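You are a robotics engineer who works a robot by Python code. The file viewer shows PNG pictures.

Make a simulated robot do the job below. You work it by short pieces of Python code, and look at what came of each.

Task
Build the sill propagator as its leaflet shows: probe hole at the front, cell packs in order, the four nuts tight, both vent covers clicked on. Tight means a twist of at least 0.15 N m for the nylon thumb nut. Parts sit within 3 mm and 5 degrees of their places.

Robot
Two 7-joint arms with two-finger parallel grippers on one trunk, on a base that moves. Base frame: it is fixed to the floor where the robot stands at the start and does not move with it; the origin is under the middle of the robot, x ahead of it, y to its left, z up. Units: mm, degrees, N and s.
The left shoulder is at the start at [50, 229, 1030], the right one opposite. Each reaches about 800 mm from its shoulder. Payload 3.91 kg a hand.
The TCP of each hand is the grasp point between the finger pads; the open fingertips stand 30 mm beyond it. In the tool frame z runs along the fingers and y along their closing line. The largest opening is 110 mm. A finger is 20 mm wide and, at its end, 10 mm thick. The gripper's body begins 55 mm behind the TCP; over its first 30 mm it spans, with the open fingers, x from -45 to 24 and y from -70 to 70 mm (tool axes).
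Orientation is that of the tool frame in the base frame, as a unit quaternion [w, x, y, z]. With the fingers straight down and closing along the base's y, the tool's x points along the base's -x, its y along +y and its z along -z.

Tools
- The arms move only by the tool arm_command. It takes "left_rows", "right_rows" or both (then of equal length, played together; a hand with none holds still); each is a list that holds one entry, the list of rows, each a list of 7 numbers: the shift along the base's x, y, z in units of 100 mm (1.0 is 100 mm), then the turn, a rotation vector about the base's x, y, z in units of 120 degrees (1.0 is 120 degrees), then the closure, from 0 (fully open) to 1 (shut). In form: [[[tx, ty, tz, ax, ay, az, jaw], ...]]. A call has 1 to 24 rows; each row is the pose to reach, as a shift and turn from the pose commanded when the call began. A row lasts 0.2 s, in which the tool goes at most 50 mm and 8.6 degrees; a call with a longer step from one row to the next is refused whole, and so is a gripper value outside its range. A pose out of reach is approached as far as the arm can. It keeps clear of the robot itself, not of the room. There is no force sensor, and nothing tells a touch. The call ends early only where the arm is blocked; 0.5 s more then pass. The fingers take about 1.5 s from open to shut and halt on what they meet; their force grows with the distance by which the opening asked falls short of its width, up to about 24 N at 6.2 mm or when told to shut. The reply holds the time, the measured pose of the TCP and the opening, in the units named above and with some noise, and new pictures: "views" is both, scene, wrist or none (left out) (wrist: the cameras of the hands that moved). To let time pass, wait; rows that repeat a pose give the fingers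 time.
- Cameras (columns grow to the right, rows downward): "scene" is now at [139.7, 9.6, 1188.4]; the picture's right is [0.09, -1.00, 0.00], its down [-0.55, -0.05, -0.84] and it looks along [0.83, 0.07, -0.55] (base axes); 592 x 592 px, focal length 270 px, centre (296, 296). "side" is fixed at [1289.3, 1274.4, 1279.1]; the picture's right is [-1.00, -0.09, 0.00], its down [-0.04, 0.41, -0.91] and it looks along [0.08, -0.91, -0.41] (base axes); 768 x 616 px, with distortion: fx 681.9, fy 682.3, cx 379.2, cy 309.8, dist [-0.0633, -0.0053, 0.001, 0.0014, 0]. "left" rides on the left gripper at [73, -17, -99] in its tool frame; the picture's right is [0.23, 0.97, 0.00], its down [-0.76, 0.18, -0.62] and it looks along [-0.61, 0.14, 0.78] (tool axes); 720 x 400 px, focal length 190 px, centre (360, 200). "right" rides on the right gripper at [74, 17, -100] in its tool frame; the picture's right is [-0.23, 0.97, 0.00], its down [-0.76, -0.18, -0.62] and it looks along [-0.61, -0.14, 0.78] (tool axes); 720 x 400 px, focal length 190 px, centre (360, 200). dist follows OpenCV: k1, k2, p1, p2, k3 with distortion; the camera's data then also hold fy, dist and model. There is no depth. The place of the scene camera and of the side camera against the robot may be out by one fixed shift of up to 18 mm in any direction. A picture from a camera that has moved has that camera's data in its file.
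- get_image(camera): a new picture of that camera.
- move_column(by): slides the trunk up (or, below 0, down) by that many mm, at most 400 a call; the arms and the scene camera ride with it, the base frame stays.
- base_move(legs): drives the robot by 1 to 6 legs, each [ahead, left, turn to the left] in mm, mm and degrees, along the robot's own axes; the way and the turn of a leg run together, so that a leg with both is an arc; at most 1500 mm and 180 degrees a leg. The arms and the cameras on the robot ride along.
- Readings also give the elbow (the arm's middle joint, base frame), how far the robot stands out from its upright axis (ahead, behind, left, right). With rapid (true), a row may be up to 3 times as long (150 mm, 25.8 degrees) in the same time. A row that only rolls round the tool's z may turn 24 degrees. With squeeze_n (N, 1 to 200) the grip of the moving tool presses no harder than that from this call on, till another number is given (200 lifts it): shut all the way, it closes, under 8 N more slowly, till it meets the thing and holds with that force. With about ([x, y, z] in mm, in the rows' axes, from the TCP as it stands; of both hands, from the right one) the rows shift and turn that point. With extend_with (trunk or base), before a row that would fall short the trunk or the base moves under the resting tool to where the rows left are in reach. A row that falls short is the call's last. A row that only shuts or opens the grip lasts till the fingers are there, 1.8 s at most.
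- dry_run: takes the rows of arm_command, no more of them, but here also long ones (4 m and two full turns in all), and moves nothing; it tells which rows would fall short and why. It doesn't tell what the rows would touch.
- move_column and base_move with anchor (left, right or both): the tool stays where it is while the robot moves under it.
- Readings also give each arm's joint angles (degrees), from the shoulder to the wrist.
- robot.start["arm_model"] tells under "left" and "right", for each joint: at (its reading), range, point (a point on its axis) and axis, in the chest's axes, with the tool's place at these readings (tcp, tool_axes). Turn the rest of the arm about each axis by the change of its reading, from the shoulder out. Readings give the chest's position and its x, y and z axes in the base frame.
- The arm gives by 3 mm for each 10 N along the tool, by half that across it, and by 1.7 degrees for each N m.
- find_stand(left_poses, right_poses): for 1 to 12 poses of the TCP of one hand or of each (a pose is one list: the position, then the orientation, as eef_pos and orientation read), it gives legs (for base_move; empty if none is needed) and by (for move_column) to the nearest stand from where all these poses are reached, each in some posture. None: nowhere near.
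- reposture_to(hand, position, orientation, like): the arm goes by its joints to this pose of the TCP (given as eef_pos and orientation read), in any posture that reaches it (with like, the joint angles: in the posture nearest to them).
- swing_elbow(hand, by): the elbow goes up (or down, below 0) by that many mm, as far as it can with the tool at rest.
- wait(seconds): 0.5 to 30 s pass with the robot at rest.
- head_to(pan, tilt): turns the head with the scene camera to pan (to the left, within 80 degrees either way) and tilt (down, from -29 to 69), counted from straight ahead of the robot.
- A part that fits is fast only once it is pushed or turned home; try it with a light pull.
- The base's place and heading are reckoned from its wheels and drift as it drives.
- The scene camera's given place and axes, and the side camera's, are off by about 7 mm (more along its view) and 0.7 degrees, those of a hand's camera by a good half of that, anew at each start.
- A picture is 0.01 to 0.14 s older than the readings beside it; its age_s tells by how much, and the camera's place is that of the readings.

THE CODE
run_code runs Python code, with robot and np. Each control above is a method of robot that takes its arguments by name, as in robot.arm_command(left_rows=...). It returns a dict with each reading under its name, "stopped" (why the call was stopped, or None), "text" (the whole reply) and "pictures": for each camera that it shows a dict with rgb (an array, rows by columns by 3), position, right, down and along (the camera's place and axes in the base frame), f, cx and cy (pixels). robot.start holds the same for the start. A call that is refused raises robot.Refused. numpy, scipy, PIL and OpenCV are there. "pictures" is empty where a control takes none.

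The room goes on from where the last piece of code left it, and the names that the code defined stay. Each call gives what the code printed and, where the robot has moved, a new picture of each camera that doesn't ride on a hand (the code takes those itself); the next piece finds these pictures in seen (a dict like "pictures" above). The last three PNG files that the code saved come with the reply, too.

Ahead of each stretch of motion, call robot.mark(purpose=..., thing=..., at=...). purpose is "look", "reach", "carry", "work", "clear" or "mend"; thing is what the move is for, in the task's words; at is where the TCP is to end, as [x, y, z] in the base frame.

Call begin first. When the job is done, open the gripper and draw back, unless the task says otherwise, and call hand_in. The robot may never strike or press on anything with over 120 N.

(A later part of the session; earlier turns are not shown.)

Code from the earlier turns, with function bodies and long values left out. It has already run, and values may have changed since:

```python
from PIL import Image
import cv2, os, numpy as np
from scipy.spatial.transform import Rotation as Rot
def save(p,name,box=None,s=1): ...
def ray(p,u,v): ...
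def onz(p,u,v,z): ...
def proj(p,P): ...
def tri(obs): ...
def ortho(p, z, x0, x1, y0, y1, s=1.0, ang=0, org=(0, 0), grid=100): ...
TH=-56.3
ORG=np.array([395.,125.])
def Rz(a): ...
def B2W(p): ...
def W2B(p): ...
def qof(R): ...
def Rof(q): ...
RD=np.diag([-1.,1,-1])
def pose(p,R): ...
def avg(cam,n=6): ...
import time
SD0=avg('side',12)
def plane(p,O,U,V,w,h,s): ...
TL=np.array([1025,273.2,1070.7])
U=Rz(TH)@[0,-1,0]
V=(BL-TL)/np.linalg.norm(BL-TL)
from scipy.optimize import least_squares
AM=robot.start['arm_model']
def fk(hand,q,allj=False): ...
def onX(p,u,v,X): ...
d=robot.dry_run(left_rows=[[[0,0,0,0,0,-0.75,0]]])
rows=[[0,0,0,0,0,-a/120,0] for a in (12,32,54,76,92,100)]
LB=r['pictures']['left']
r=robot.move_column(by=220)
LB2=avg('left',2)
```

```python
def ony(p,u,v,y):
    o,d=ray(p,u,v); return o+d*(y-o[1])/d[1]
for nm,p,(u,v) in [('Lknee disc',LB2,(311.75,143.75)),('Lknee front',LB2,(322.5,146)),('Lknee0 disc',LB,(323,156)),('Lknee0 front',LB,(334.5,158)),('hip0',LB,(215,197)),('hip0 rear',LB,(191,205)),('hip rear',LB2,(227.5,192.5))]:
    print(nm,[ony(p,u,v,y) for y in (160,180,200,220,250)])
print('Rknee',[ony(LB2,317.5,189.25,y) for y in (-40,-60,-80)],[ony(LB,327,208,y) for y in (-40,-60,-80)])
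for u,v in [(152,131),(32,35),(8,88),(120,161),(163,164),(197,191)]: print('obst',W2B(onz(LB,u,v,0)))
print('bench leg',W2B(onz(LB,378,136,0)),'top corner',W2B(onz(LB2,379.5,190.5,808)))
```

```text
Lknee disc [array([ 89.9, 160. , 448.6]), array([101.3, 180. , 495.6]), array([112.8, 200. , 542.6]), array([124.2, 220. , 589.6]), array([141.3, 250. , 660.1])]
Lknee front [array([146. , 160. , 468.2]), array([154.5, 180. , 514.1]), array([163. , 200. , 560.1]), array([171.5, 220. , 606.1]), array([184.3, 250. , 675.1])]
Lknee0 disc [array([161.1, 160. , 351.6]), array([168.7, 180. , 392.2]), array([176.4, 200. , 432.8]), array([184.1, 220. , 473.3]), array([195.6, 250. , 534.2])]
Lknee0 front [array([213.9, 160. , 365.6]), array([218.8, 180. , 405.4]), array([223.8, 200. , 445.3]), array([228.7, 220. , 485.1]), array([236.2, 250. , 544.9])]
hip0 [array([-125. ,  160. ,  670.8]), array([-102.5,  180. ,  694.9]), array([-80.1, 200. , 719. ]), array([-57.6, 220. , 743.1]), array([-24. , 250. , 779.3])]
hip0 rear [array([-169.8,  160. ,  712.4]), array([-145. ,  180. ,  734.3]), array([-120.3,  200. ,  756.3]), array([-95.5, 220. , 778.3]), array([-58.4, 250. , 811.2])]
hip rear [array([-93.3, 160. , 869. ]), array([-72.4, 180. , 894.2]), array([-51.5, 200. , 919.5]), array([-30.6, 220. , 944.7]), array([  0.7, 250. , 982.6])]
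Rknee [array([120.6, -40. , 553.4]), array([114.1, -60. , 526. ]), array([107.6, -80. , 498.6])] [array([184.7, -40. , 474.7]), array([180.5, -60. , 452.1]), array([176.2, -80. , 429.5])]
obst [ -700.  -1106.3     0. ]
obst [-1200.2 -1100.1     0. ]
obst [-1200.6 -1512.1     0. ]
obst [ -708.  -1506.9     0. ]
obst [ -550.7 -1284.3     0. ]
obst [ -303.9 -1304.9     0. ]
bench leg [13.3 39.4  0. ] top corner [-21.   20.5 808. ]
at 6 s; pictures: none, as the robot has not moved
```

```python
def fkq(q,s=-1):
    # clean analytic chain (right: s=-1), returns P,R,joint points
    ax=[(0,-1,0),(s,0,0),(0,0,s),(0,-1,0),(0,0,s),(0,-1,0),(0,0,s)]
    pt=[(50,s*164.6,0),(50,s*229,0),(50,s*229,-93),(70,s*229,-310),(50,s*229,-406),(50,s*229,-610),(50,s*229,-665)]
    R=np.eye(3);t=np.zeros(3);pts=[]
    for i in range(7):
        p=np.array(pt[i],float); pts.append(R@p+t)
        Ri=cv2.Rodrigues(np.array(ax[i],float)*np.radians(q[i]))[0]
        t=R@(p-Ri@p)+t; R=R@Ri
    return R@np.array([50,s*229,-800.])+t,R@RD,np.array(pts)
RNG=np.array(AM['right']['range'])
def ik_sw(P,R,sw,q0=None):
    S=np.array([50,-229,0.]); W=P-190*R[:,2]; L=W-S; d=np.linalg.norm(L)
    if d>609: return None
    L/=d; up=np.array([0,0,1.])-L*L[2]; up/=np.linalg.norm(up); out=np.cross(L,up)
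    e=np.cos(np.radians(sw))*out+np.sin(np.radians(sw))*up
    def f(q):
        p,r,pts=fkq(q); E=pts[3]-S; E=E-L*(E@L); E/=np.linalg.norm(E)
        return np.r_[p-P,200*cv2.Rodrigues(r@R.T)[0].ravel(),100*(E-e)]
    best=None
    for q in ([q0] if q0 is not None else [[100,40,-80,60,-60,80,-60],[140,50,-130,60,0,50,40],[70,110,-60,50,-60,80,0]]):
        s=least_squares(f,q,bounds=(RNG[:,0],RNG[:,1]),max_nfev=40)
        if s.cost<0.5: return s.x
    return None
def segd(a,b,c,d):
    t=np.linspace(0,1,30)[:,None]; A=a+(b-a)*t; v=d-c; s=np.clip((A-c)@v/(v@v),0,1)[:,None]
    return np.min(np.linalg.norm(A-(c+s*v),axis=1))
def test(name,Pb,yaw,c=(-263,601,1250),h=60,sws=(0,30,60,90)):
    Rr=Rz(h); P=Rr.T@(np.array(Pb,float)-c); R=Rr.T@Rz(yaw)@RD
    W=P-190*R[:,2]; print(name,'dist',round(np.linalg.norm(W-[50,-229,0])))
    for sw in sws:
        q=ik_sw(P,R,sw)
        if q is None: print('   ',sw,None); continue
        pts=fkq(q)[2]@Rr.T+c
        a,b=np.array([226,190,1071.]),np.array([226,610,1071.])
        print('   ',sw,q.round(0),'elbow',pts[3].round(0),'leaf',round(min(segd(pts[1],pts[3],a,b),segd(pts[3],pts[5],a,b))))
print(fkq(r['right_joint angles'])[0], fk('right',r['right_joint angles'])[0])
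test('pack blue place',(418,310,875),90)
test('pack yellow place',(418,470,875),90)
test('post BR',(490,260,950),0)
test('post FR',(350,260,950),0)
test('nut src',(60,790,845),90)
test('blue src',(145,810,875),90)
```

```text
[ 385.  -158.4  -32.2] [ 385.  -158.4  -32.2]
pack blue place dist 540
    0 [ 123.  123. -129.   63. -101.   73.   98.] elbow [ 132.  289. 1156.] leaf 52
    30 [  98.  112. -133.   63.  -75.   57.   98.] elbow [ 162.  295. 1223.] leaf 96
    60 [  56.  103. -118.   63.  -43.   44.   87.] elbow [ 201.  335. 1272.] leaf 128
    90 [-21. 102. -68.  63.  -0.  38.  64.] elbow [ 238.  396. 1290.] leaf 146
pack yellow place dist 497
    0 [ 134.  115. -146.   79. -104.   73.  125.] elbow [ 172.  323. 1155.] leaf 60
    30 [  90.  100. -127.   79.  -82.   54.  126.] elbow [ 208.  342. 1238.] leaf 117
    60 [-18. 103. -44.  79. -51.  37. 115.] elbow [ 240.  404. 1298.] leaf 149
    90 [-52. 118. -35.  79.  -0.  28.  83.] elbow [ 260.  491. 1320.] leaf 160
post BR dist 605
    0 None
    30 None
    60 None
    90 None
post FR dist 487
    0 [ 104.  137. -108.   82.  -99.   80. -172.] elbow [  55.  239. 1194.] leaf 90
    30 None
    60 None
    90 None
nut src dist 352
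    0 [  59.   50.  -99.  117. -124.   72. -136.] elbow [ 246.  577. 1137.] leaf 50
    30 [  90.   38. -137.  117. -116.   50. -121.] elbow [ 242.  660. 1236.] leaf 143
    60 None
    90 None
blue src dist 383
    0 [  59.   57.  -87.  110. -115.   74. -154.] elbow [ 255.  545. 1154.] leaf 58
    30 [  96.   48. -135.  110. -102.   51. -145.] elbow [ 260.  610. 1258.] leaf 136
    60 None
    90 None
at 6 s; pictures: none, as the robot has not moved
```

```python
def rpose(r):
    x,y,h=r['robot x, y, heading']; p=W2B([x,y,0]); return p[0],p[1],h-TH
def legs_to(r,pts):
    x,y,h=rpose(r); L=[]
    for X,Y,H in pts:
        dh=H-h; d=np.array([X-x,Y-y,0]); 
        v=Rz(h+dh/2).T@d
        if abs(dh)>1e-6: v=v*np.radians(dh/2)/np.sin(np.radians(dh/2))
        L.append([float(v[0]),float(v[1]),float(dh)]); x,y,h=X,Y,H
    return L
robot.mark(purpose='reach',thing='yellow cell pack',at=B2W([10,1025,1218]).tolist())
r=robot.head_to(pan=-30,tilt=42)
L=legs_to(r,[(-320,-130,60),(-320,760,60)]); print(L)
r=robot.base_move(legs=L); print(r['text']); print(rpose(r))
H1=avg('scene',2); L1=avg('left',2); R1=avg('right',2)
save(L1,'a.png',None,2); save(R1,'b.png',None,2)
```

```text
[[121.55759637672877, 315.9916171909967, 3.6000000000000014], [770.7626093681504, 445.0000000000001, 0.0]]
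t: 15.4
left_eef_pos: [1120.0, 1325.5, 1258.2]
left_orientation: [0.0, 0.74, 0.672, -0.001]
left_width: 109.7
left_joint angles: [140.8, -12.0, 104.5, 103.0, 41.4, 80.2, 0.4]
left_elbow: [1078.0, 1032.3, 1488.2]
right_eef_pos: [1237.7, 698.9, 1218.3]
right_orientation: [-0.001, -0.037, 0.999, 0.0]
right_width: 110.2
right_joint angles: [94.2, 40.0, -64.1, 111.3, -75.6, 115.1, -104.7]
right_elbow: [1168.4, 438.4, 1279.2]
trunk travel left (down, up): [-470.0, 33.0]
robot x, y, heading: [839.8, 830.6, 4.2]
stands out: [430.0, 295.0, 576.0, 483.0]
chest position: [841.4, 829.7, 1250.7]
chest axes: [[0.9974, 0.0727, -0.0002], [-0.0727, 0.9974, -0.0001], [0.0002, 0.0001, 1.0]]
head pan, tilt: [-30.0, 42.0]
(np.float64(-340.2320272463984), np.float64(761.551421530947), 60.5)
at 15 s; pictures: scene, side, a.png, b.png
```

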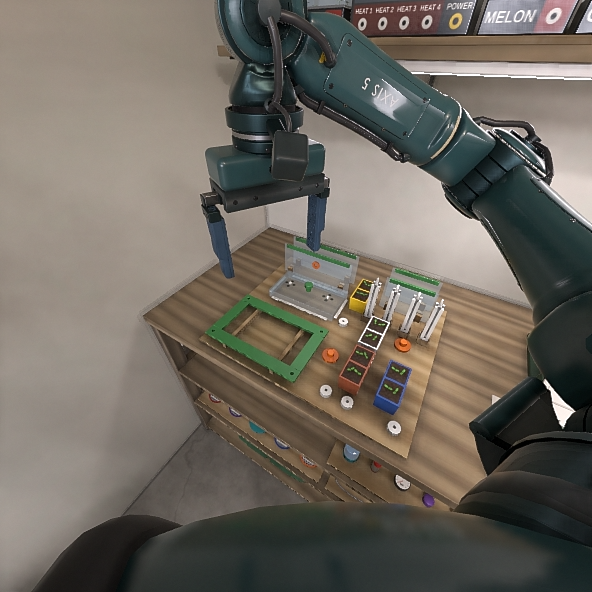

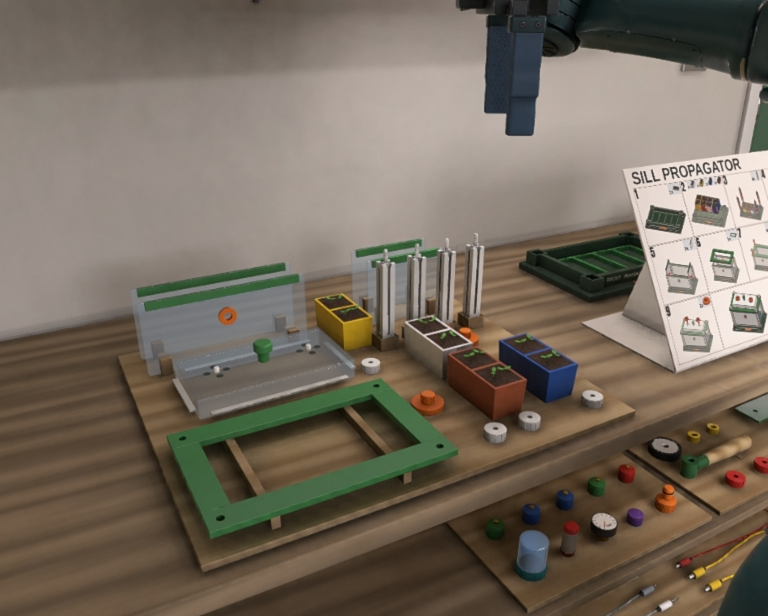

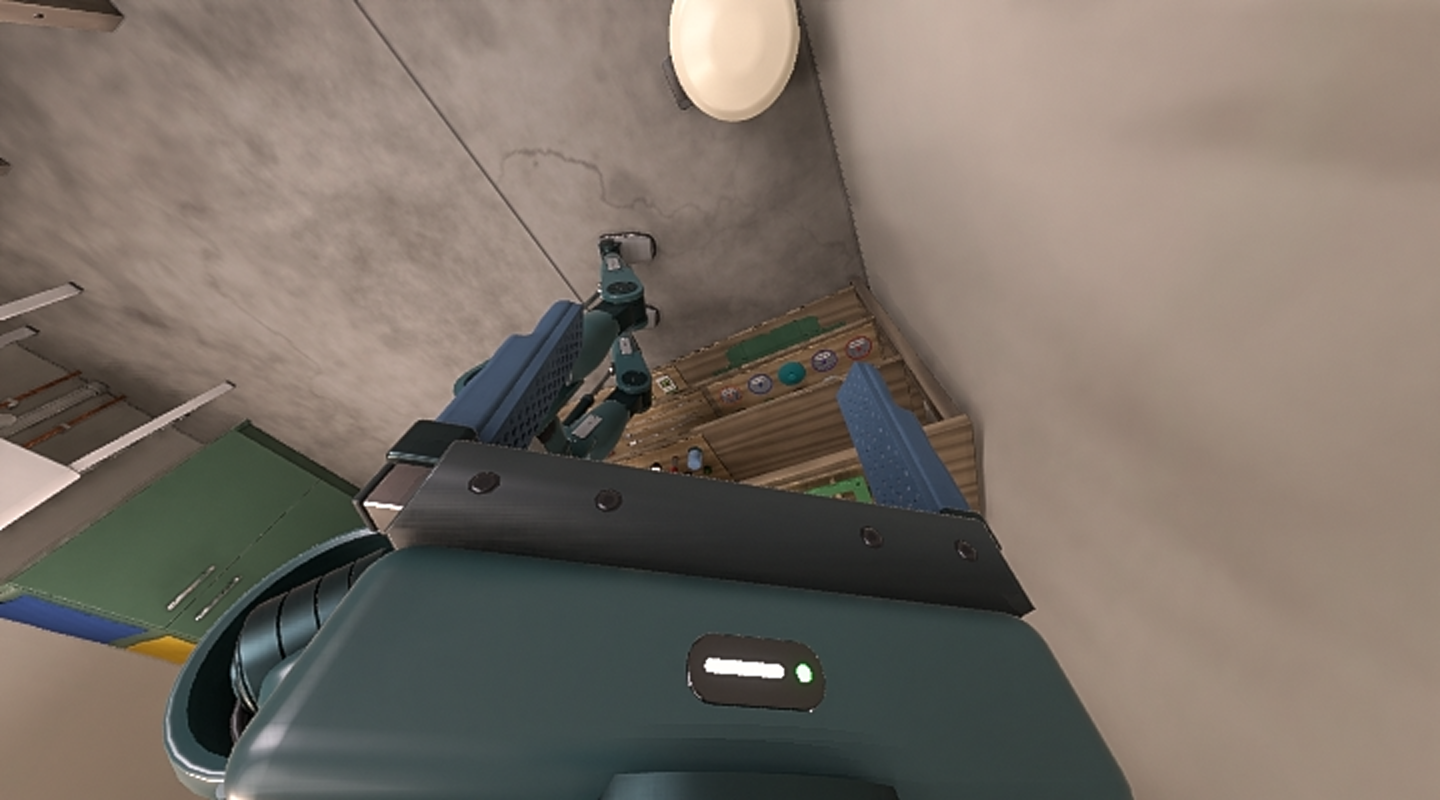

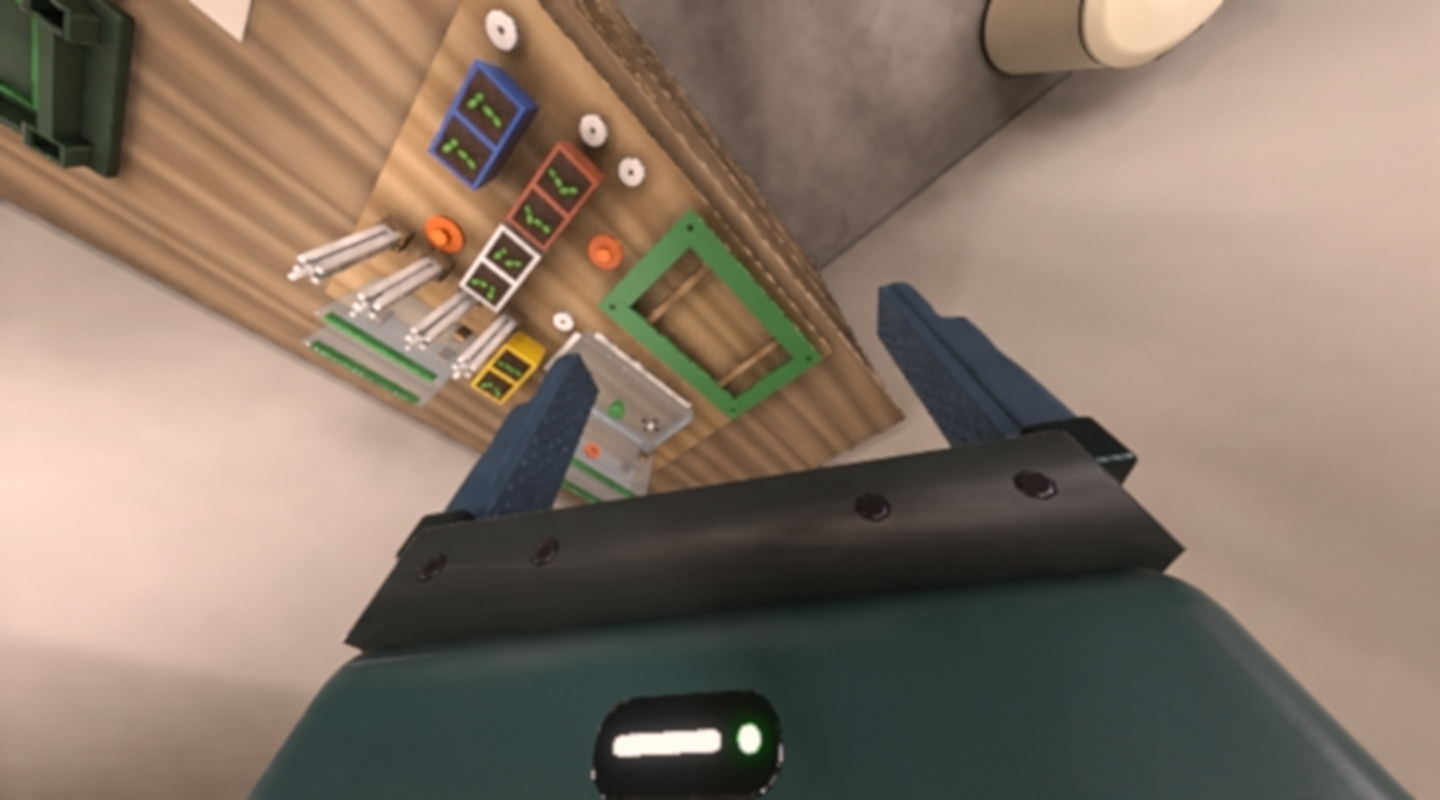

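```python
def show(p,name,box,s,pts=None,segs=None,gamma=1.0,step=20,flip=False):
    x0,y0,x1,y1=box
    im=(p['rgbf'] if 'rgbf' in p else p['rgb'].astype(np.float32))
    M=np.array([[s,0,-s*x0],[0,s,-s*y0]],float)   # pixel centre (u,v) -> ((u-x0)*s,(v-y0)*s)
    im=cv2.warpAffine(im,M,(int((x1-x0)*s),int((y1-y0)*s)),flags=cv2.INTER_CUBIC)
    im=(255*(np.clip(im,0,255)/255)**gamma).astype(np.uint8)
    if segs is not None:
        for a,b in segs: cv2.line(im,tuple(int(round(16*k)) for k in (np.array(a)-(x0,y0))*s),tuple(int(round(16*k)) for k in (np.array(b)-(x0,y0))*s),(255,0,255),1,cv2.LINE_AA,4)
    if pts is not None:
        for k,(P,col) in enumerate(pts):
            for a in np.atleast_2d(P):
                if np.all(np.abs(a)<5000): cv2.circle(im,tuple(int(round(16*k)) for k in (np.array(a)-(x0,y0))*s),20,col,-1,cv2.LINE_AA,4)
    for u in range(int(np.ceil(x0/step))*step,x1,step):
        cv2.line(im,(int((u-x0)*s),0),(int((u-x0)*s),8),(0,255,255),1); cv2.putText(im,str(u),(int((u-x0)*s)-12,20),0,0.4,(0,255,255),1)
    for v in range(int(np.ceil(y0/step))*step,y1,step):
        cv2.line(im,(0,int((v-y0)*s)),(8,int((v-y0)*s)),(0,255,255),1); cv2.putText(im,str(v),(10,int((v-y0)*s)+4),0,0.4,(0,255,255),1)
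    if name: Image.fromarray(im).save(name)
    return im
show(R1,'a.png',(130,0,430,230),5)
show(H1,'b.png',(190,220,460,470),5)
show(SD0,'c.png',(290,220,640,460),4)
```

```text
at 15 s; pictures: a.png, b.png, c.png
```

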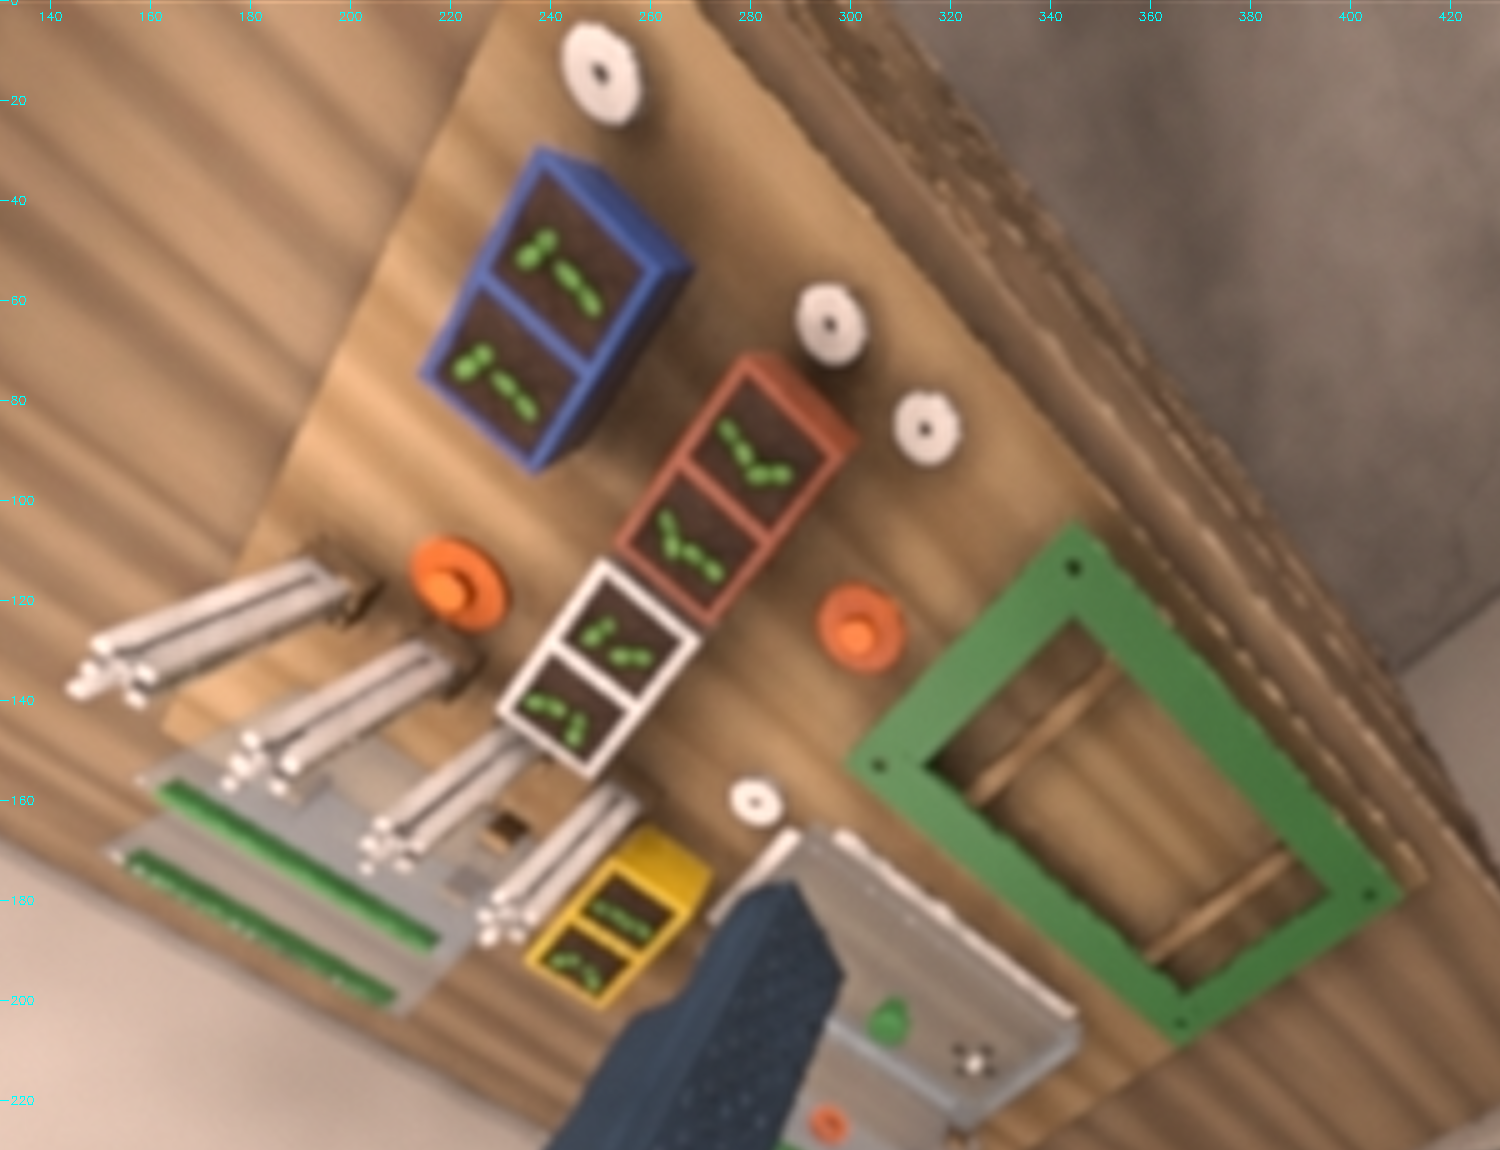

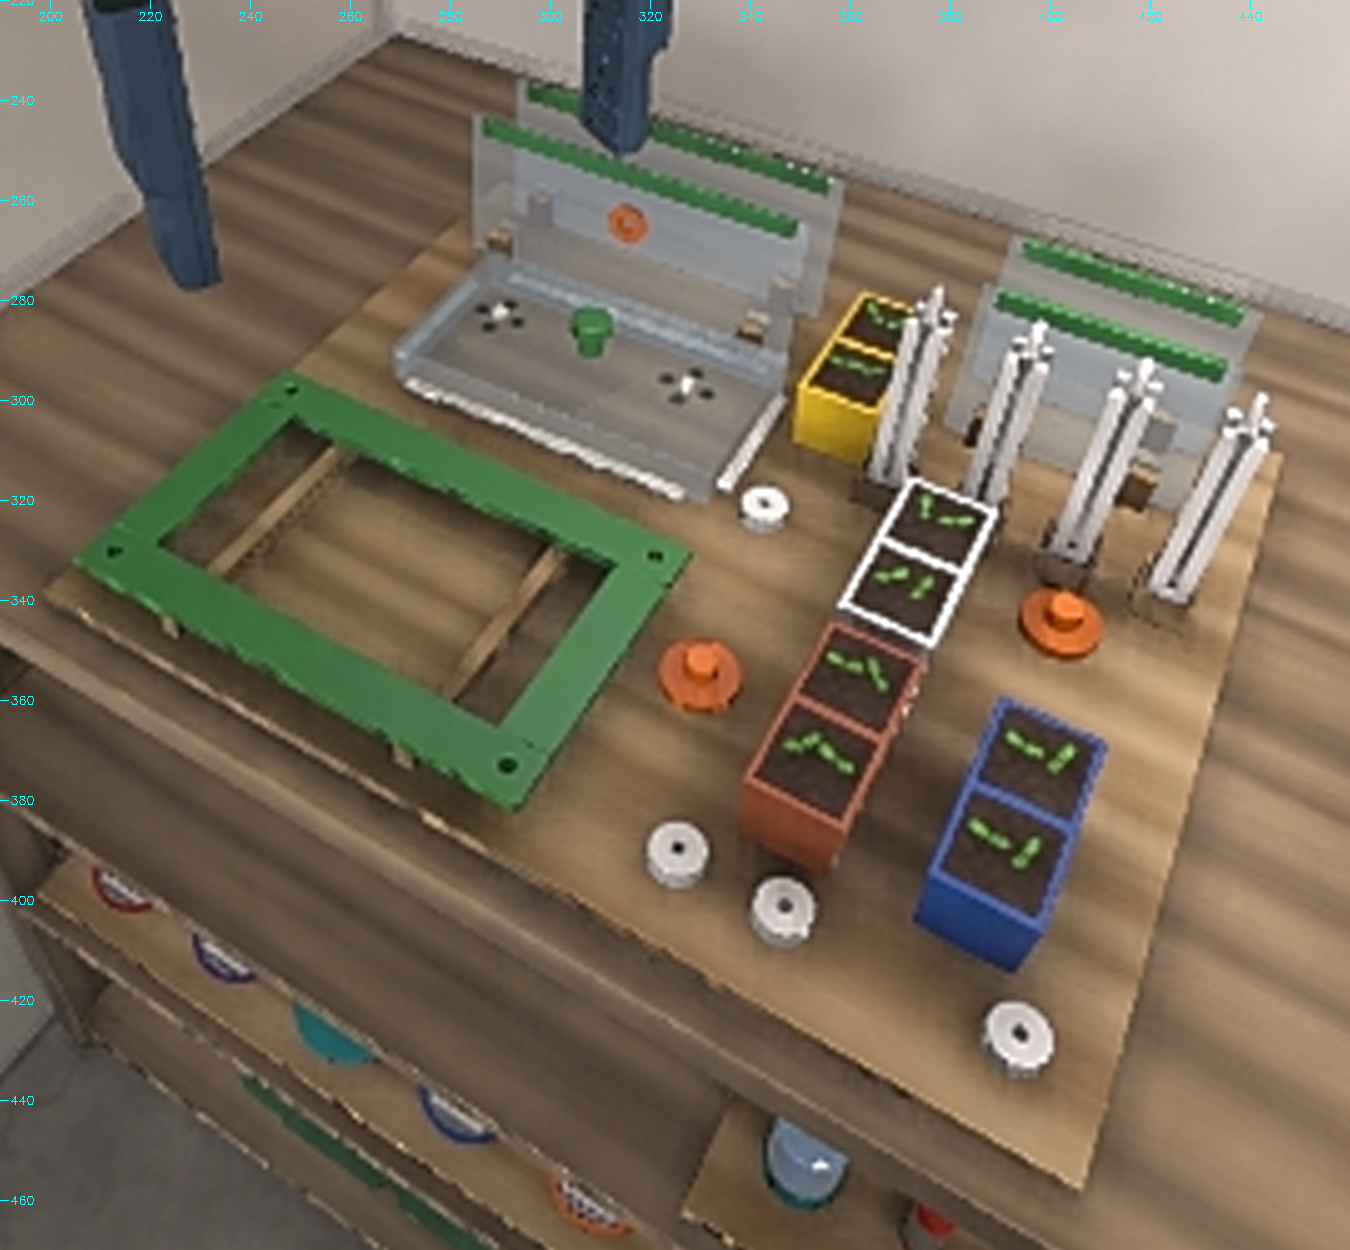

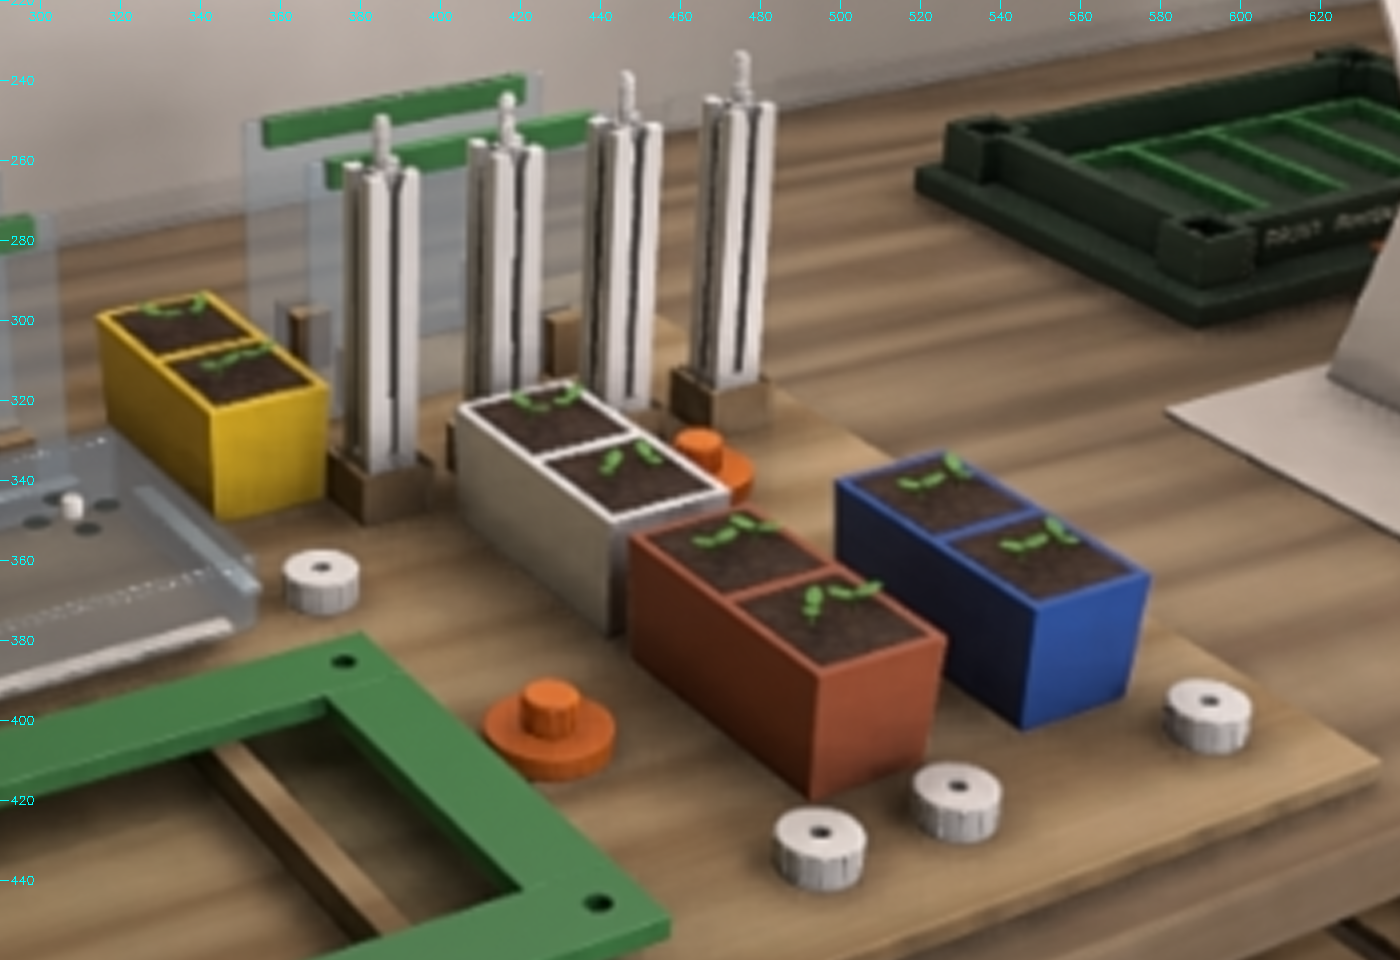

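```python
from scipy import ndimage as ndi
PAR={}; PRI={}
def addp(n,v,sig=None):
    PAR[n]=np.array(v,float); PRI[n]=(np.array(v,float),np.broadcast_to(np.array(1e3 if sig is None else sig,float),np.shape(PAR[n])).copy())
addp('c_right',np.zeros(6),[3,3,3,.35,.35,.35]); addp('c_left',np.zeros(6),[3,3,3,.35,.35,.35])
addp('c_scene',np.zeros(6),[12,12,12,.6,.6,.6]); addp('c_side',np.zeros(6),[25,25,15,1,1,1])
for c in ('right','left','scene','side'): addp('k_'+c,[0,-.5,-.5],[.1,.4,.4])
addp('s1',[0,0,0],[.01,.01,.001])
STC={'s1':np.array([-340.,760,0])}
def tag(p,cam,st): p['cam']=cam; p['st']=st; return p
tag(SD0,'side',None); tag(H1,'scene','s1'); tag(R1,'right','s1'); tag(L1,'left','s1')
RTH=Rz(TH); O3=np.array([*ORG,0.])
def rv(v): return cv2.Rodrigues(np.radians(np.array(v,float)))[0]
def st_tf(st,P=None):
    P=PAR if P is None else P
    if st is None: return RTH.T,-RTH.T@O3
    s=P[st]; Rs=Rz(s[2]); c=STC[st]
    return Rs@RTH.T, Rs@(-RTH.T@O3-c)+c+np.array([s[0],s[1],0])
def cam(p,P=None):
    P=PAR if P is None else P
    A,b=st_tf(p['st'],P); R=A@np.stack([p['right'],p['down'],p['along']],1); o=A@p['position']+b
    c=P['c_'+p['cam']]; o=o+R@c[:3]; R=R@rv(c[3:]); k=P['k_'+p['cam']]
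    if 'jit' in p:
        j=P[p['jit']]; o=o+j[:3]; R=rv(j[3:])@R
    q=dict(position=o,right=R[:,0],down=R[:,1],along=R[:,2],f=p['f']+k[0],fy=p.get('fy',p['f'])+k[0],cx=p['cx']+k[1],cy=p['cy']+k[2],rgb=p['rgb'])
    if 'dist' in p: q['dist']=p['dist']
    return q
def blob(p,u,v,rad=2.5,sign=-1,ch=None):
    im=p['rgbf'].mean(2) if ch is None else p['rgbf']@np.array(ch,float)
    for it in range(4):
        yy,xx=np.mgrid[-rad*1.5:rad*1.5+.01:.25,-rad*1.5:rad*1.5+.01:.25]
        w=sign*ndi.map_coordinates(im,[v+yy,u+xx],order=1); rr=np.hypot(xx,yy)
        bg=np.median(w[(rr>rad*.9)&(rr<rad*1.2)]); w=np.clip(w-bg-0.3*(w[rr<rad].max()-bg),0,None)*(rr<rad)
        u+=(w*xx).sum()/w.sum(); v+=(w*yy).sum()/w.sum()
    return np.array([u,v])
# observation: dict(p=pic, f=lambda P: Nx3, uv=Nx2, n=Nx2 or None, sig)
OBS=[]
def resid(obs,P):
    out=[]; cc={}
    for o in obs:
        k=id(o['p'])
        if k not in cc: cc[k]=cam(o['p'],P)
        d=proj(cc[k],o['f'](P))-o['uv']
        out.append((d.ravel() if o.get('n') is None else (d*o['n']).sum(1))/o['sig'])
    return out
def solve(obs,free,verbose=True,cov=False):
    idx={};k=0
    for n in free: idx[n]=slice(k,k+PAR[n].size);k+=PAR[n].size
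    x0=np.concatenate([PAR[n] for n in free])
    def un(x):
        P=dict(PAR)
        for n in free: P[n]=x[idx[n]]
        return P
    def f(x):
        P=un(x); r=np.concatenate(resid(obs,P)); r=np.sign(r)*np.sqrt(4*np.log1p(r*r/4))
        return np.concatenate([r]+[(P[n]-PRI[n][0])/PRI[n][1] for n in free])
    s=least_squares(f,x0,method='lm',max_nfev=12*(len(x0)+1),diff_step=None,xtol=1e-6,ftol=1e-5)
    for n in free: PAR[n]=s.x[idx[n]].copy()
    if verbose:
        C=np.sqrt(np.diag(np.linalg.inv(s.jac.T@s.jac)))
        with np.printoptions(precision=2):
            for n in free:
                if verbose is True or n in verbose: print(n,PAR[n],'+-',C[idx[n]])
        r=np.concatenate([a*o['sig'] for a,o in zip(resid(obs,PAR),obs)]); print('n',len(r),'med px',np.median(abs(r)).round(3),'rms',r.std().round(3))
def ptobs(p,f,uv,sig=.25): 
    return dict(p=p,f=f,uv=np.atleast_2d(np.array(uv,float)),n=None,sig=sig)
a_=lambda x,y:(130+x/5,y/5); b_=lambda x,y:(190+x/5,220+y/5); c_=lambda x,y:(290+x/4,220+y/4)
feat={'n1':(a_(600,72),b_(1020,1034),c_(1210,701)),'n2':(a_(829,324),b_(785,905),c_(958,786)),'n3':(a_(924,429),b_(678,848),c_(821,832)),'n4':(a_(755,802),b_(765,503),c_(321,567)),
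'hFR':(a_(1073,567),b_(508,765),c_(598,903)),'hBR':(a_(879,765),b_(655,556),c_(343,661)),'hFL':(a_(1370,895),b_(114,552),(220.2,517.8)),'hBL':(a_(1181,1023),b_(291,390),(182.3,438.3))}
PO=[]
for n,uvs in feat.items():
    us=[blob(p,*uv,rad=rad) for p,uv,rad in zip((R1,H1,SD0),uvs,(3,2.5,3 if n[0]=='n' else 4.5))]
    X,e=tri([(cam(p),*uv) for p,uv in zip((R1,H1),us)]); addp(n,X); print(n,X,e,np.array(us).ravel())
    for p,uv in zip((R1,H1,SD0),us): PO.append(ptobs(p,lambda P,n=n:P[n],uv))
solve(PO,list(feat)+['c_right','c_scene','c_side'])
```

```text
n1 [ 56.8 789.9 834.5] [5.4, 5.4] [250.   14.7 394.  426.6 592.4 395.2]
n2 [ 57.3 891.9 837.6] [5.9, 5.9] [295.8  65.  347.  401.  529.5 416.4]
n3 [ 56.5 942.4 841.2] [5.8, 5.8] [314.9  85.8 325.5 389.5 495.1 428. ]
n4 [275.2 993.5 829.1] [6.3, 6.3] [281.  160.4 342.8 320.6 370.4 361.7]
hFR [  45.2 1023.4  857.8] [6.1, 6.1] [344.7 113.5 291.4 373.1 439.9 445.8]
hBR [ 194.8 1023.9  848.4] [6.7, 6.7] [305.7 153.1 321.  331.1 376.1 385.3]
hFL [  38.9 1245.2  882.3] [4.7, 4.7] [403.8 178.9 212.6 330.2 220.4 517.9]
hBL [ 169.  1236.   891.9] [6.4, 6.4] [366.1 204.6 248.3 298.1 182.3 438. ]
n1 [ 51.87 795.63 838.71] +- [ 5.53  6.09 13.37]
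n2 [ 53.03 896.35 838.79] +- [ 5.47  4.37 13.26]
n3 [ 53.43 946.92 838.83] +- [ 5.47  3.95 13.23]
n4 [262.87 996.88 839.22] +- [10.54  4.24 13.62]
hFR [  44.26 1029.53  848.48] +- [ 5.29  4.16 12.95]
hBR [ 189.89 1028.27  848.64] +- [ 8.59  4.29 13.15]
hFL [  45.9  1272.16  849.25] +- [ 5.64  8.83 13.09]
hBL [ 192.16 1270.57  848.69] +- [ 8.87  8.92 13.32]
c_right [-0.64 -0.   -0.14 -0.   -0.01  0.11] +- [2.92 2.91 2.91 0.31 0.31 0.29]
c_scene [-10.45   3.08  -0.11   0.    -0.24  -0.41] +- [4.53 5.05 5.87 0.38 0.35 0.32]
c_side [-1.36 -2.92  0.35  0.06  0.2   0.11] +- [ 7.1  10.19 12.56  0.56  0.37  0.42]
n 48 med px 0.031 rms 0.06
at 15 s; pictures: none, as the robot has not moved
```

```python
cR,cH,cS=cam(R1),cam(H1),cam(SD0)
def T3(n,a=None,b=None,c=None):
    ob=[(q,*uv) for q,uv in ((cR,a),(cH,b),(cS,c)) if uv is not None]; X,e=tri(ob); print(n,X,e); return X
T3('board FR',None,b_(1082,1188),c_(1378,760))
T3('board FL',a_(1428,880),b_(45,596),(202.5,567))
T3('bench FL',(451.5,208.5),(142.5,316.5),None)
T3('yel top FL',a_(678,915),b_(800,383),c_(213,412))
T3('yel top BL',a_(603,1007),b_(863,293),c_(96,316))
T3('yel top BR',a_(524,958),None,c_(207,291))
T3('yel top FR',a_(607,864),None,c_(328,385))
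T3('yel bot FL',a_(713,876),b_(795,440),c_(218,519))
T3('blue top FL',a_(658,272),b_(928,873),c_(1038,608))
T3('blue top FR',a_(538,146),b_(1043,927),c_(1150,574))
T3('blue top BR',a_(419,376),b_(1108,742),c_(942,451))
T3('blue top BL',a_(534,475),b_(1001,698),c_(836,482))
T3('red top FL',a_(838,455),b_(745,778),c_(821,672))
T3('red top BL',a_(710,628),b_(833,622),c_(630,537))
T3('white top FL',a_(700,640),b_(839,605),c_(614,522))
T3('white top BR',a_(497,709),b_(998,509),c_(569,381))
T3('stud4',a_(76,688),b_(1262,399),c_(742,55))
T3('stud3',a_(231,782),b_(1147,363),c_(627,74))
T3('stud2',a_(368,865),b_(1040,326),c_(507,96))
T3('stud1',a_(487,938),b_(938,290),c_(381,118))
T3('sp front L',a_(441,941),b_(997,291),c_(326,165))
T3('sp back L',a_(395,1001),b_(1023,241),c_(264,119))
T3('sp back R',a_(133,852),b_(1244,312),c_(525,74))
T3('lp front R',None,b_(796,224),(299,274.5))
T3('lp front L',None,b_(485,120),(145,303))
T3('lp back R',None,b_(831,178),(285.5,263))
T3('lid knob',a_(888,1022),b_(592,319),(262.8,342.5))
T3('lid FR',None,b_(712,478),c_(259,585))
for u,v in [(190,605),(640,425)]: print([onz(cS,u,v,z) for z in (815,820)])
print([onz(cH,*b_(x,y),819) for x,y in [(0,626),(600,950),(1100,1235)]])
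```

```text
board FR [ 14.7 758.4 825.8] [0.1, 0.1]
board FL [  18.  1300.7  826. ] [2.1, 1.4, 0.7]
bench FL [   2.5 1525.5  802.5] [0.2, 0.2]
yel top FL [ 329.  1005.6  873.2] [2.9, 2.6, 1.3]
yel top BL [ 425.2 1007.1  873. ] [0.8, 0.7, 0.2]
yel top BR [425.  959.3 873.3] [0.9, 0.9]
yel top FR [328.8 959.8 873.3] [1.2, 1.2]
yel bot FL [ 327.7 1005.4  830.3] [2.2, 1.3, 0.9]
blue top FL [ 77.4 848.6 873.7] [0.5, 0.4, 0.3]
blue top FR [ 77.1 802.5 874. ] [0.6, 1.0, 0.5]
blue top BR [177.7 801.1 872.8] [0.6, 0.5, 0.4]
blue top BL [177.2 847.8 872.7] [0.5, 0.4, 0.2]
red top FL [ 78.5 930.1 874.1] [0.4, 0.2, 0.3]
red top BL [179.1 930.  872. ] [1.5, 1.0, 0.6]
white top FL [187.  930.5 874.2] [0.7, 0.7, 0.2]
white top BR [288.  882.4 873.9] [0.3, 0.9, 0.7]
stud4 [313.2 793.2 975.2] [0.5, 0.2, 0.3]
stud3 [313.4 843.6 975. ] [0.3, 0.9, 0.9]
stud2 [314.4 893.9 974.6] [0.2, 0.6, 0.7]
stud1 [315.1 944.3 974.9] [0.6, 0.1, 0.6]
sp front L [385.4 926.9 931.6] [3.4, 2.1, 1.8]
sp back L [436.7 927.  934.3] [2.1, 0.9, 1.5]
sp back R [434.1 808.9 934.3] [2.6, 1.4, 1.9]
lp front R [ 388.6 1044.2  932.7] [0.2, 0.2]
lp front L [ 391.7 1259.1  932.7] [0.2, 0.2]
lp back R [ 441.9 1043.8  933.4] [0.8, 0.8]
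lid knob [ 305.2 1131.2  881.6] [2.9, 1.5, 1.6]
lid FR [ 255.8 1026.2  845.7] [2.6, 2.6]
[array([  -9.3, 1320.2,  815. ]), array([ -14.1, 1320.8,  820. ])]
[array([ -1.6, 764.3, 815. ]), array([ -6.5, 770.9, 820. ])]
[array([  -6.5, 1310.2,  819. ]), array([  4. , 958.2, 819. ]), array([  5.2, 747.7, 819. ])]
at 15 s; pictures: none, as the robot has not moved
```

```python
robot.mark(purpose='reach',thing='yellow cell pack',at=B2W([369,983,888]).tolist())
L=legs_to(r,[(-267,675,60.5)]); print(L)
r=robot.base_move(legs=L); print(r['text']); print(rpose(r))
addp('s2',[0,0,0],[6,6,.6]); STC['s2']=np.array([*rpose(r)[:2],0])
H2=tag(avg('scene',2),'scene','s2'); R2=tag(avg('right',3),'right','s2')
RCT=np.array([[-0.2266,0.974,-0.0004],[-0.7615,-0.1774,-0.6234],[-0.6072,-0.141,0.782]]).T
u_,_,v_=np.linalg.svd(RCT); RCT=u_@v_; TCT=np.array([73.6,16.6,-99.9])
def tcpW(p):
    Rc=np.stack([p['right'],p['down'],p['along']],1); u,_,v=np.linalg.svd(Rc); Rt=u@v@RCT.T
    return p['position']-Rt@TCT,Rt
def tcp(p,P=None):
    t,R=tcpW(p); A,b=st_tf(p['st'],P); t=A@t+b; R=A@R
    if 'jit' in p:
        P=PAR if P is None else P; j=P[p['jit']]; t=t+j[:3]; R=rv(j[3:])@R
    return t,R
print(tcpW(R2)[0],r['right_eef_pos'],tcp(R2))
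```

```text
[[-39.26934715088938, -106.35787116141356, 0.0]]
t: 19.5
left_eef_pos: [1103.4, 1268.4, 1258.6]
left_orientation: [0.0, 0.74, 0.672, -0.001]
left_width: 109.7
left_joint angles: [140.8, -12.0, 104.5, 103.0, 41.4, 80.2, 0.4]
left_elbow: [1059.3, 972.3, 1485.7]
right_eef_pos: [1220.5, 641.6, 1219.2]
right_orientation: [-0.001, -0.037, 0.999, 0.0]
right_width: 110.2
right_joint angles: [94.2, 40.0, -64.1, 111.3, -75.6, 115.1, -104.7]
right_elbow: [1150.4, 379.3, 1276.6]
trunk travel left (down, up): [-470.0, 33.0]
robot x, y, heading: [825.5, 769.0, 4.1]
stands out: [430.0, 295.0, 576.0, 483.0]
chest position: [824.9, 771.0, 1251.0]
chest axes: [[0.9973, 0.0735, 0.0], [-0.0735, 0.9973, 0.0], [0.0, 0.0, 1.0]]
head pan, tilt: [-30.0, 42.0]
stopped in leg 1: the robot was blocked (the scanner: something stands in the base's way); the commanded pose is now the measured one
(np.float64(-296.917928635667), np.float64(715.4760608536843), 60.4)
[1221.2  642.9 1219.2] [1220.5, 641.6, 1219.2] (array([  27.6,  974.8, 1219.2]), array([[-0.5, -0.9, -0. ],
       [-0.9,  0.5, -0. ],
       [ 0. ,  0. , -1. ]]))
at 20 s; pictures: scene, side
```

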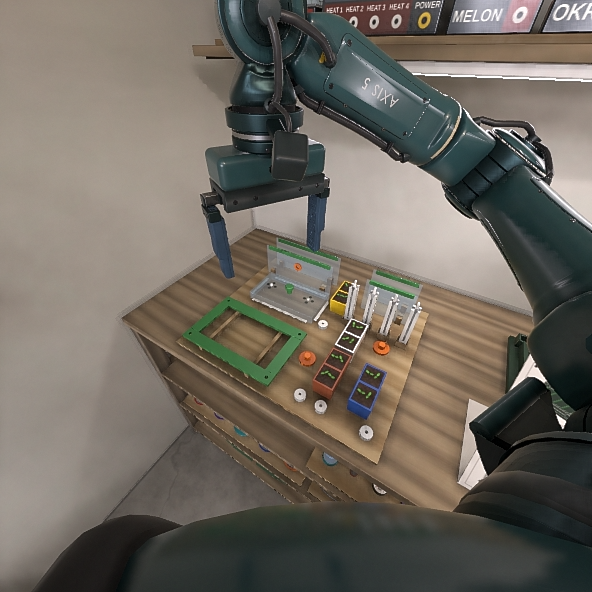

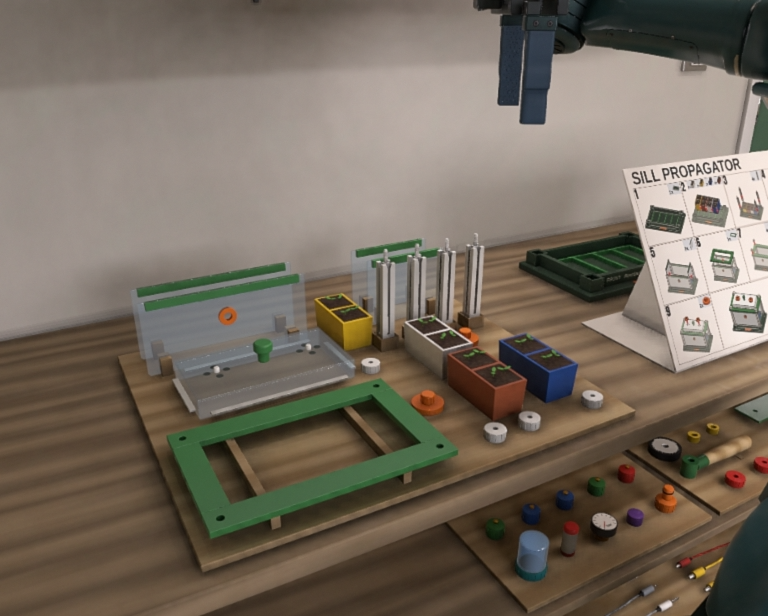

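```python
ST='s2'; JAW=0.0; LOG=[]; NP=[0]; CUR=R2
def Rtool(yaw,tx=0,ty=0):
    # yaw about z (0: camera on the robot's side, closing along the bench); tx,ty: lean about bench X', Y'
    return rv([tx,0,0])@rv([0,ty,0])@Rz(yaw)@RD
def toW(p,R=None):
    A,b=st_tf(ST); return A.T@(np.array(p,float)-b) if R is None else (A.T@(np.array(p,float)-b),A.T@R)
def mark(purpose,thing,at): robot.mark(purpose=purpose,thing=thing,at=[float(a) for a in toW(at)])
def jawof(w): return float(np.clip(1-w/110,0,1))
CMD=[*tcpW(R2)]
def plan(wps,v=42,w=7.5,blend=1,minrows=2):
    # wps: (pos,R,jaw[,speed]) in the bench frame -> rows from the commanded pose
    P=[CMD[0]];Rs=[CMD[1]];J=[JAW];T=[0.]
    for wp in wps:
        p,R=toW(wp[0],wp[1]); vv=wp[3] if len(wp)>3 else v
        rvv=Rot.from_matrix(Rs[-1].T@R).as_rotvec(); ang=np.degrees(np.linalg.norm(rvv))
        T.append(T[-1]+max(np.linalg.norm(p-P[-1])/vv,ang/w,1e-3)); P.append(p);Rs.append(R);J.append(J[-1] if wp[2] is None else wp[2])
    n=max(minrows,int(np.ceil(T[-1]+blend))); T=np.array(T)*(n-blend)/T[-1]
    rel=[np.zeros(3)]
    for R in Rs[1:]:
        a=Rot.from_matrix(R@Rs[0].T).as_rotvec(); na=np.linalg.norm(a)
        if na>1e-6:
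            b=a-2*np.pi*a/na
            if np.linalg.norm(b-rel[-1])<np.linalg.norm(a-rel[-1]): a=b
        rel.append(a)
    D=np.c_[(np.array(P)-P[0])/100,np.degrees(np.array(rel))/120]
    rows=[]
    for k in range(1,n+1):
        ts=k-np.linspace(0,blend,9)
        rows.append([float(np.interp(ts,T,D[:,i]).mean()) for i in range(6)]+[float(np.interp(k,T,J))])
    return rows
def send(rows,**kw):
    global JAW,r,CUR,CMD
    r=robot.arm_command(right_rows=[rows],views='wrist',**kw); JAW=rows[-1][6]
    CUR=tag(r['pictures']['right'],'right',ST); CUR['rgbf']=CUR['rgb'].astype(np.float32); CUR['w']=r['right_width']
    CMD=[CMD[0]+100*np.array(rows[-1][:3]),rv(120*np.array(rows[-1][3:6]))@CMD[1]]
    extra=[l for l in r['text'].split('\n') if ':' not in l or l.split(':')[0] not in ('t','left_eef_pos','left_orientation','left_width','left_joint angles','left_elbow','right_eef_pos','right_orientation','right_width','right_joint angles','right_elbow','trunk travel left (down, up)','robot x, y, heading','stands out','chest position','chest axes','head pan, tilt')]
    if r['stopped']: print('STOPPED',r['stopped']); CMD=[*tcpW(CUR)]
    extra=[e for e in extra if 'joints allow' not in e]
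    if extra: print(extra)
    status(); return r
def status():
    t,R=tcp(CUR); tw,Rw=tcpW(CUR); A,b=st_tf(ST)
    e=A@(tw-CMD[0]); er=A@np.degrees(Rot.from_matrix(Rw@CMD[1].T).as_rotvec())
    with np.printoptions(precision=2):
        print('t',r['t'],'tcp',t.round(1),'yaw',round(float(np.degrees(np.arctan2(-R[0,1],R[1,1]))),2),'lag',e,er,'w',r['right_width'],'q',np.round(r['right_joint angles']).astype(int),'elb',(A@r['right_elbow']+b).round(0),'chest',r['chest position'][2])
    LOG.append((r['t'],t,R,e,er,r['right_joint angles']))
def go(wps,v=42,w=7.5,blend=1,minrows=2,dry=True,**kw):
    rows=plan(wps,v,w,blend,minrows)
    if len(rows)>24: raise ValueError('rows %d'%len(rows))
    if dry:
        d=robot.dry_run(right_rows=[rows])
        if 'every row is in reach' not in d['text']: print(d['text']); raise RuntimeError('dry run')
    return send(rows,**kw)
def pic(n=2):
    global CUR
    p=tag(avg('right',n),'right',ST); p['w']=r['right_width']; CUR=p
    NP[0]+=1; j='j%d'%NP[0]; addp(j,np.zeros(6),[.15,.15,.15,.02,.02,.02]); p['jit']=j
    return p
R2['w']=110.2; R1['w']=110.2
mark('reach','yellow cell pack',(369,983,888))
go([((190,978,1100),Rtool(30),jawof(85))])
R3=pic(3); save(R3,'a.png',None,2)
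```

```text
t 21.2 tcp [ 189.9  978.4 1097.9] yaw 29.76 lag [-0.14  0.44 -2.11] [ 0.05 -0.06 -0.24] w 85.1 q [  91   58  -84   99  -89   97 -108] elb [ 232.  681. 1253.] chest 1249.1
at 21 s; pictures: scene, side, a.png
```

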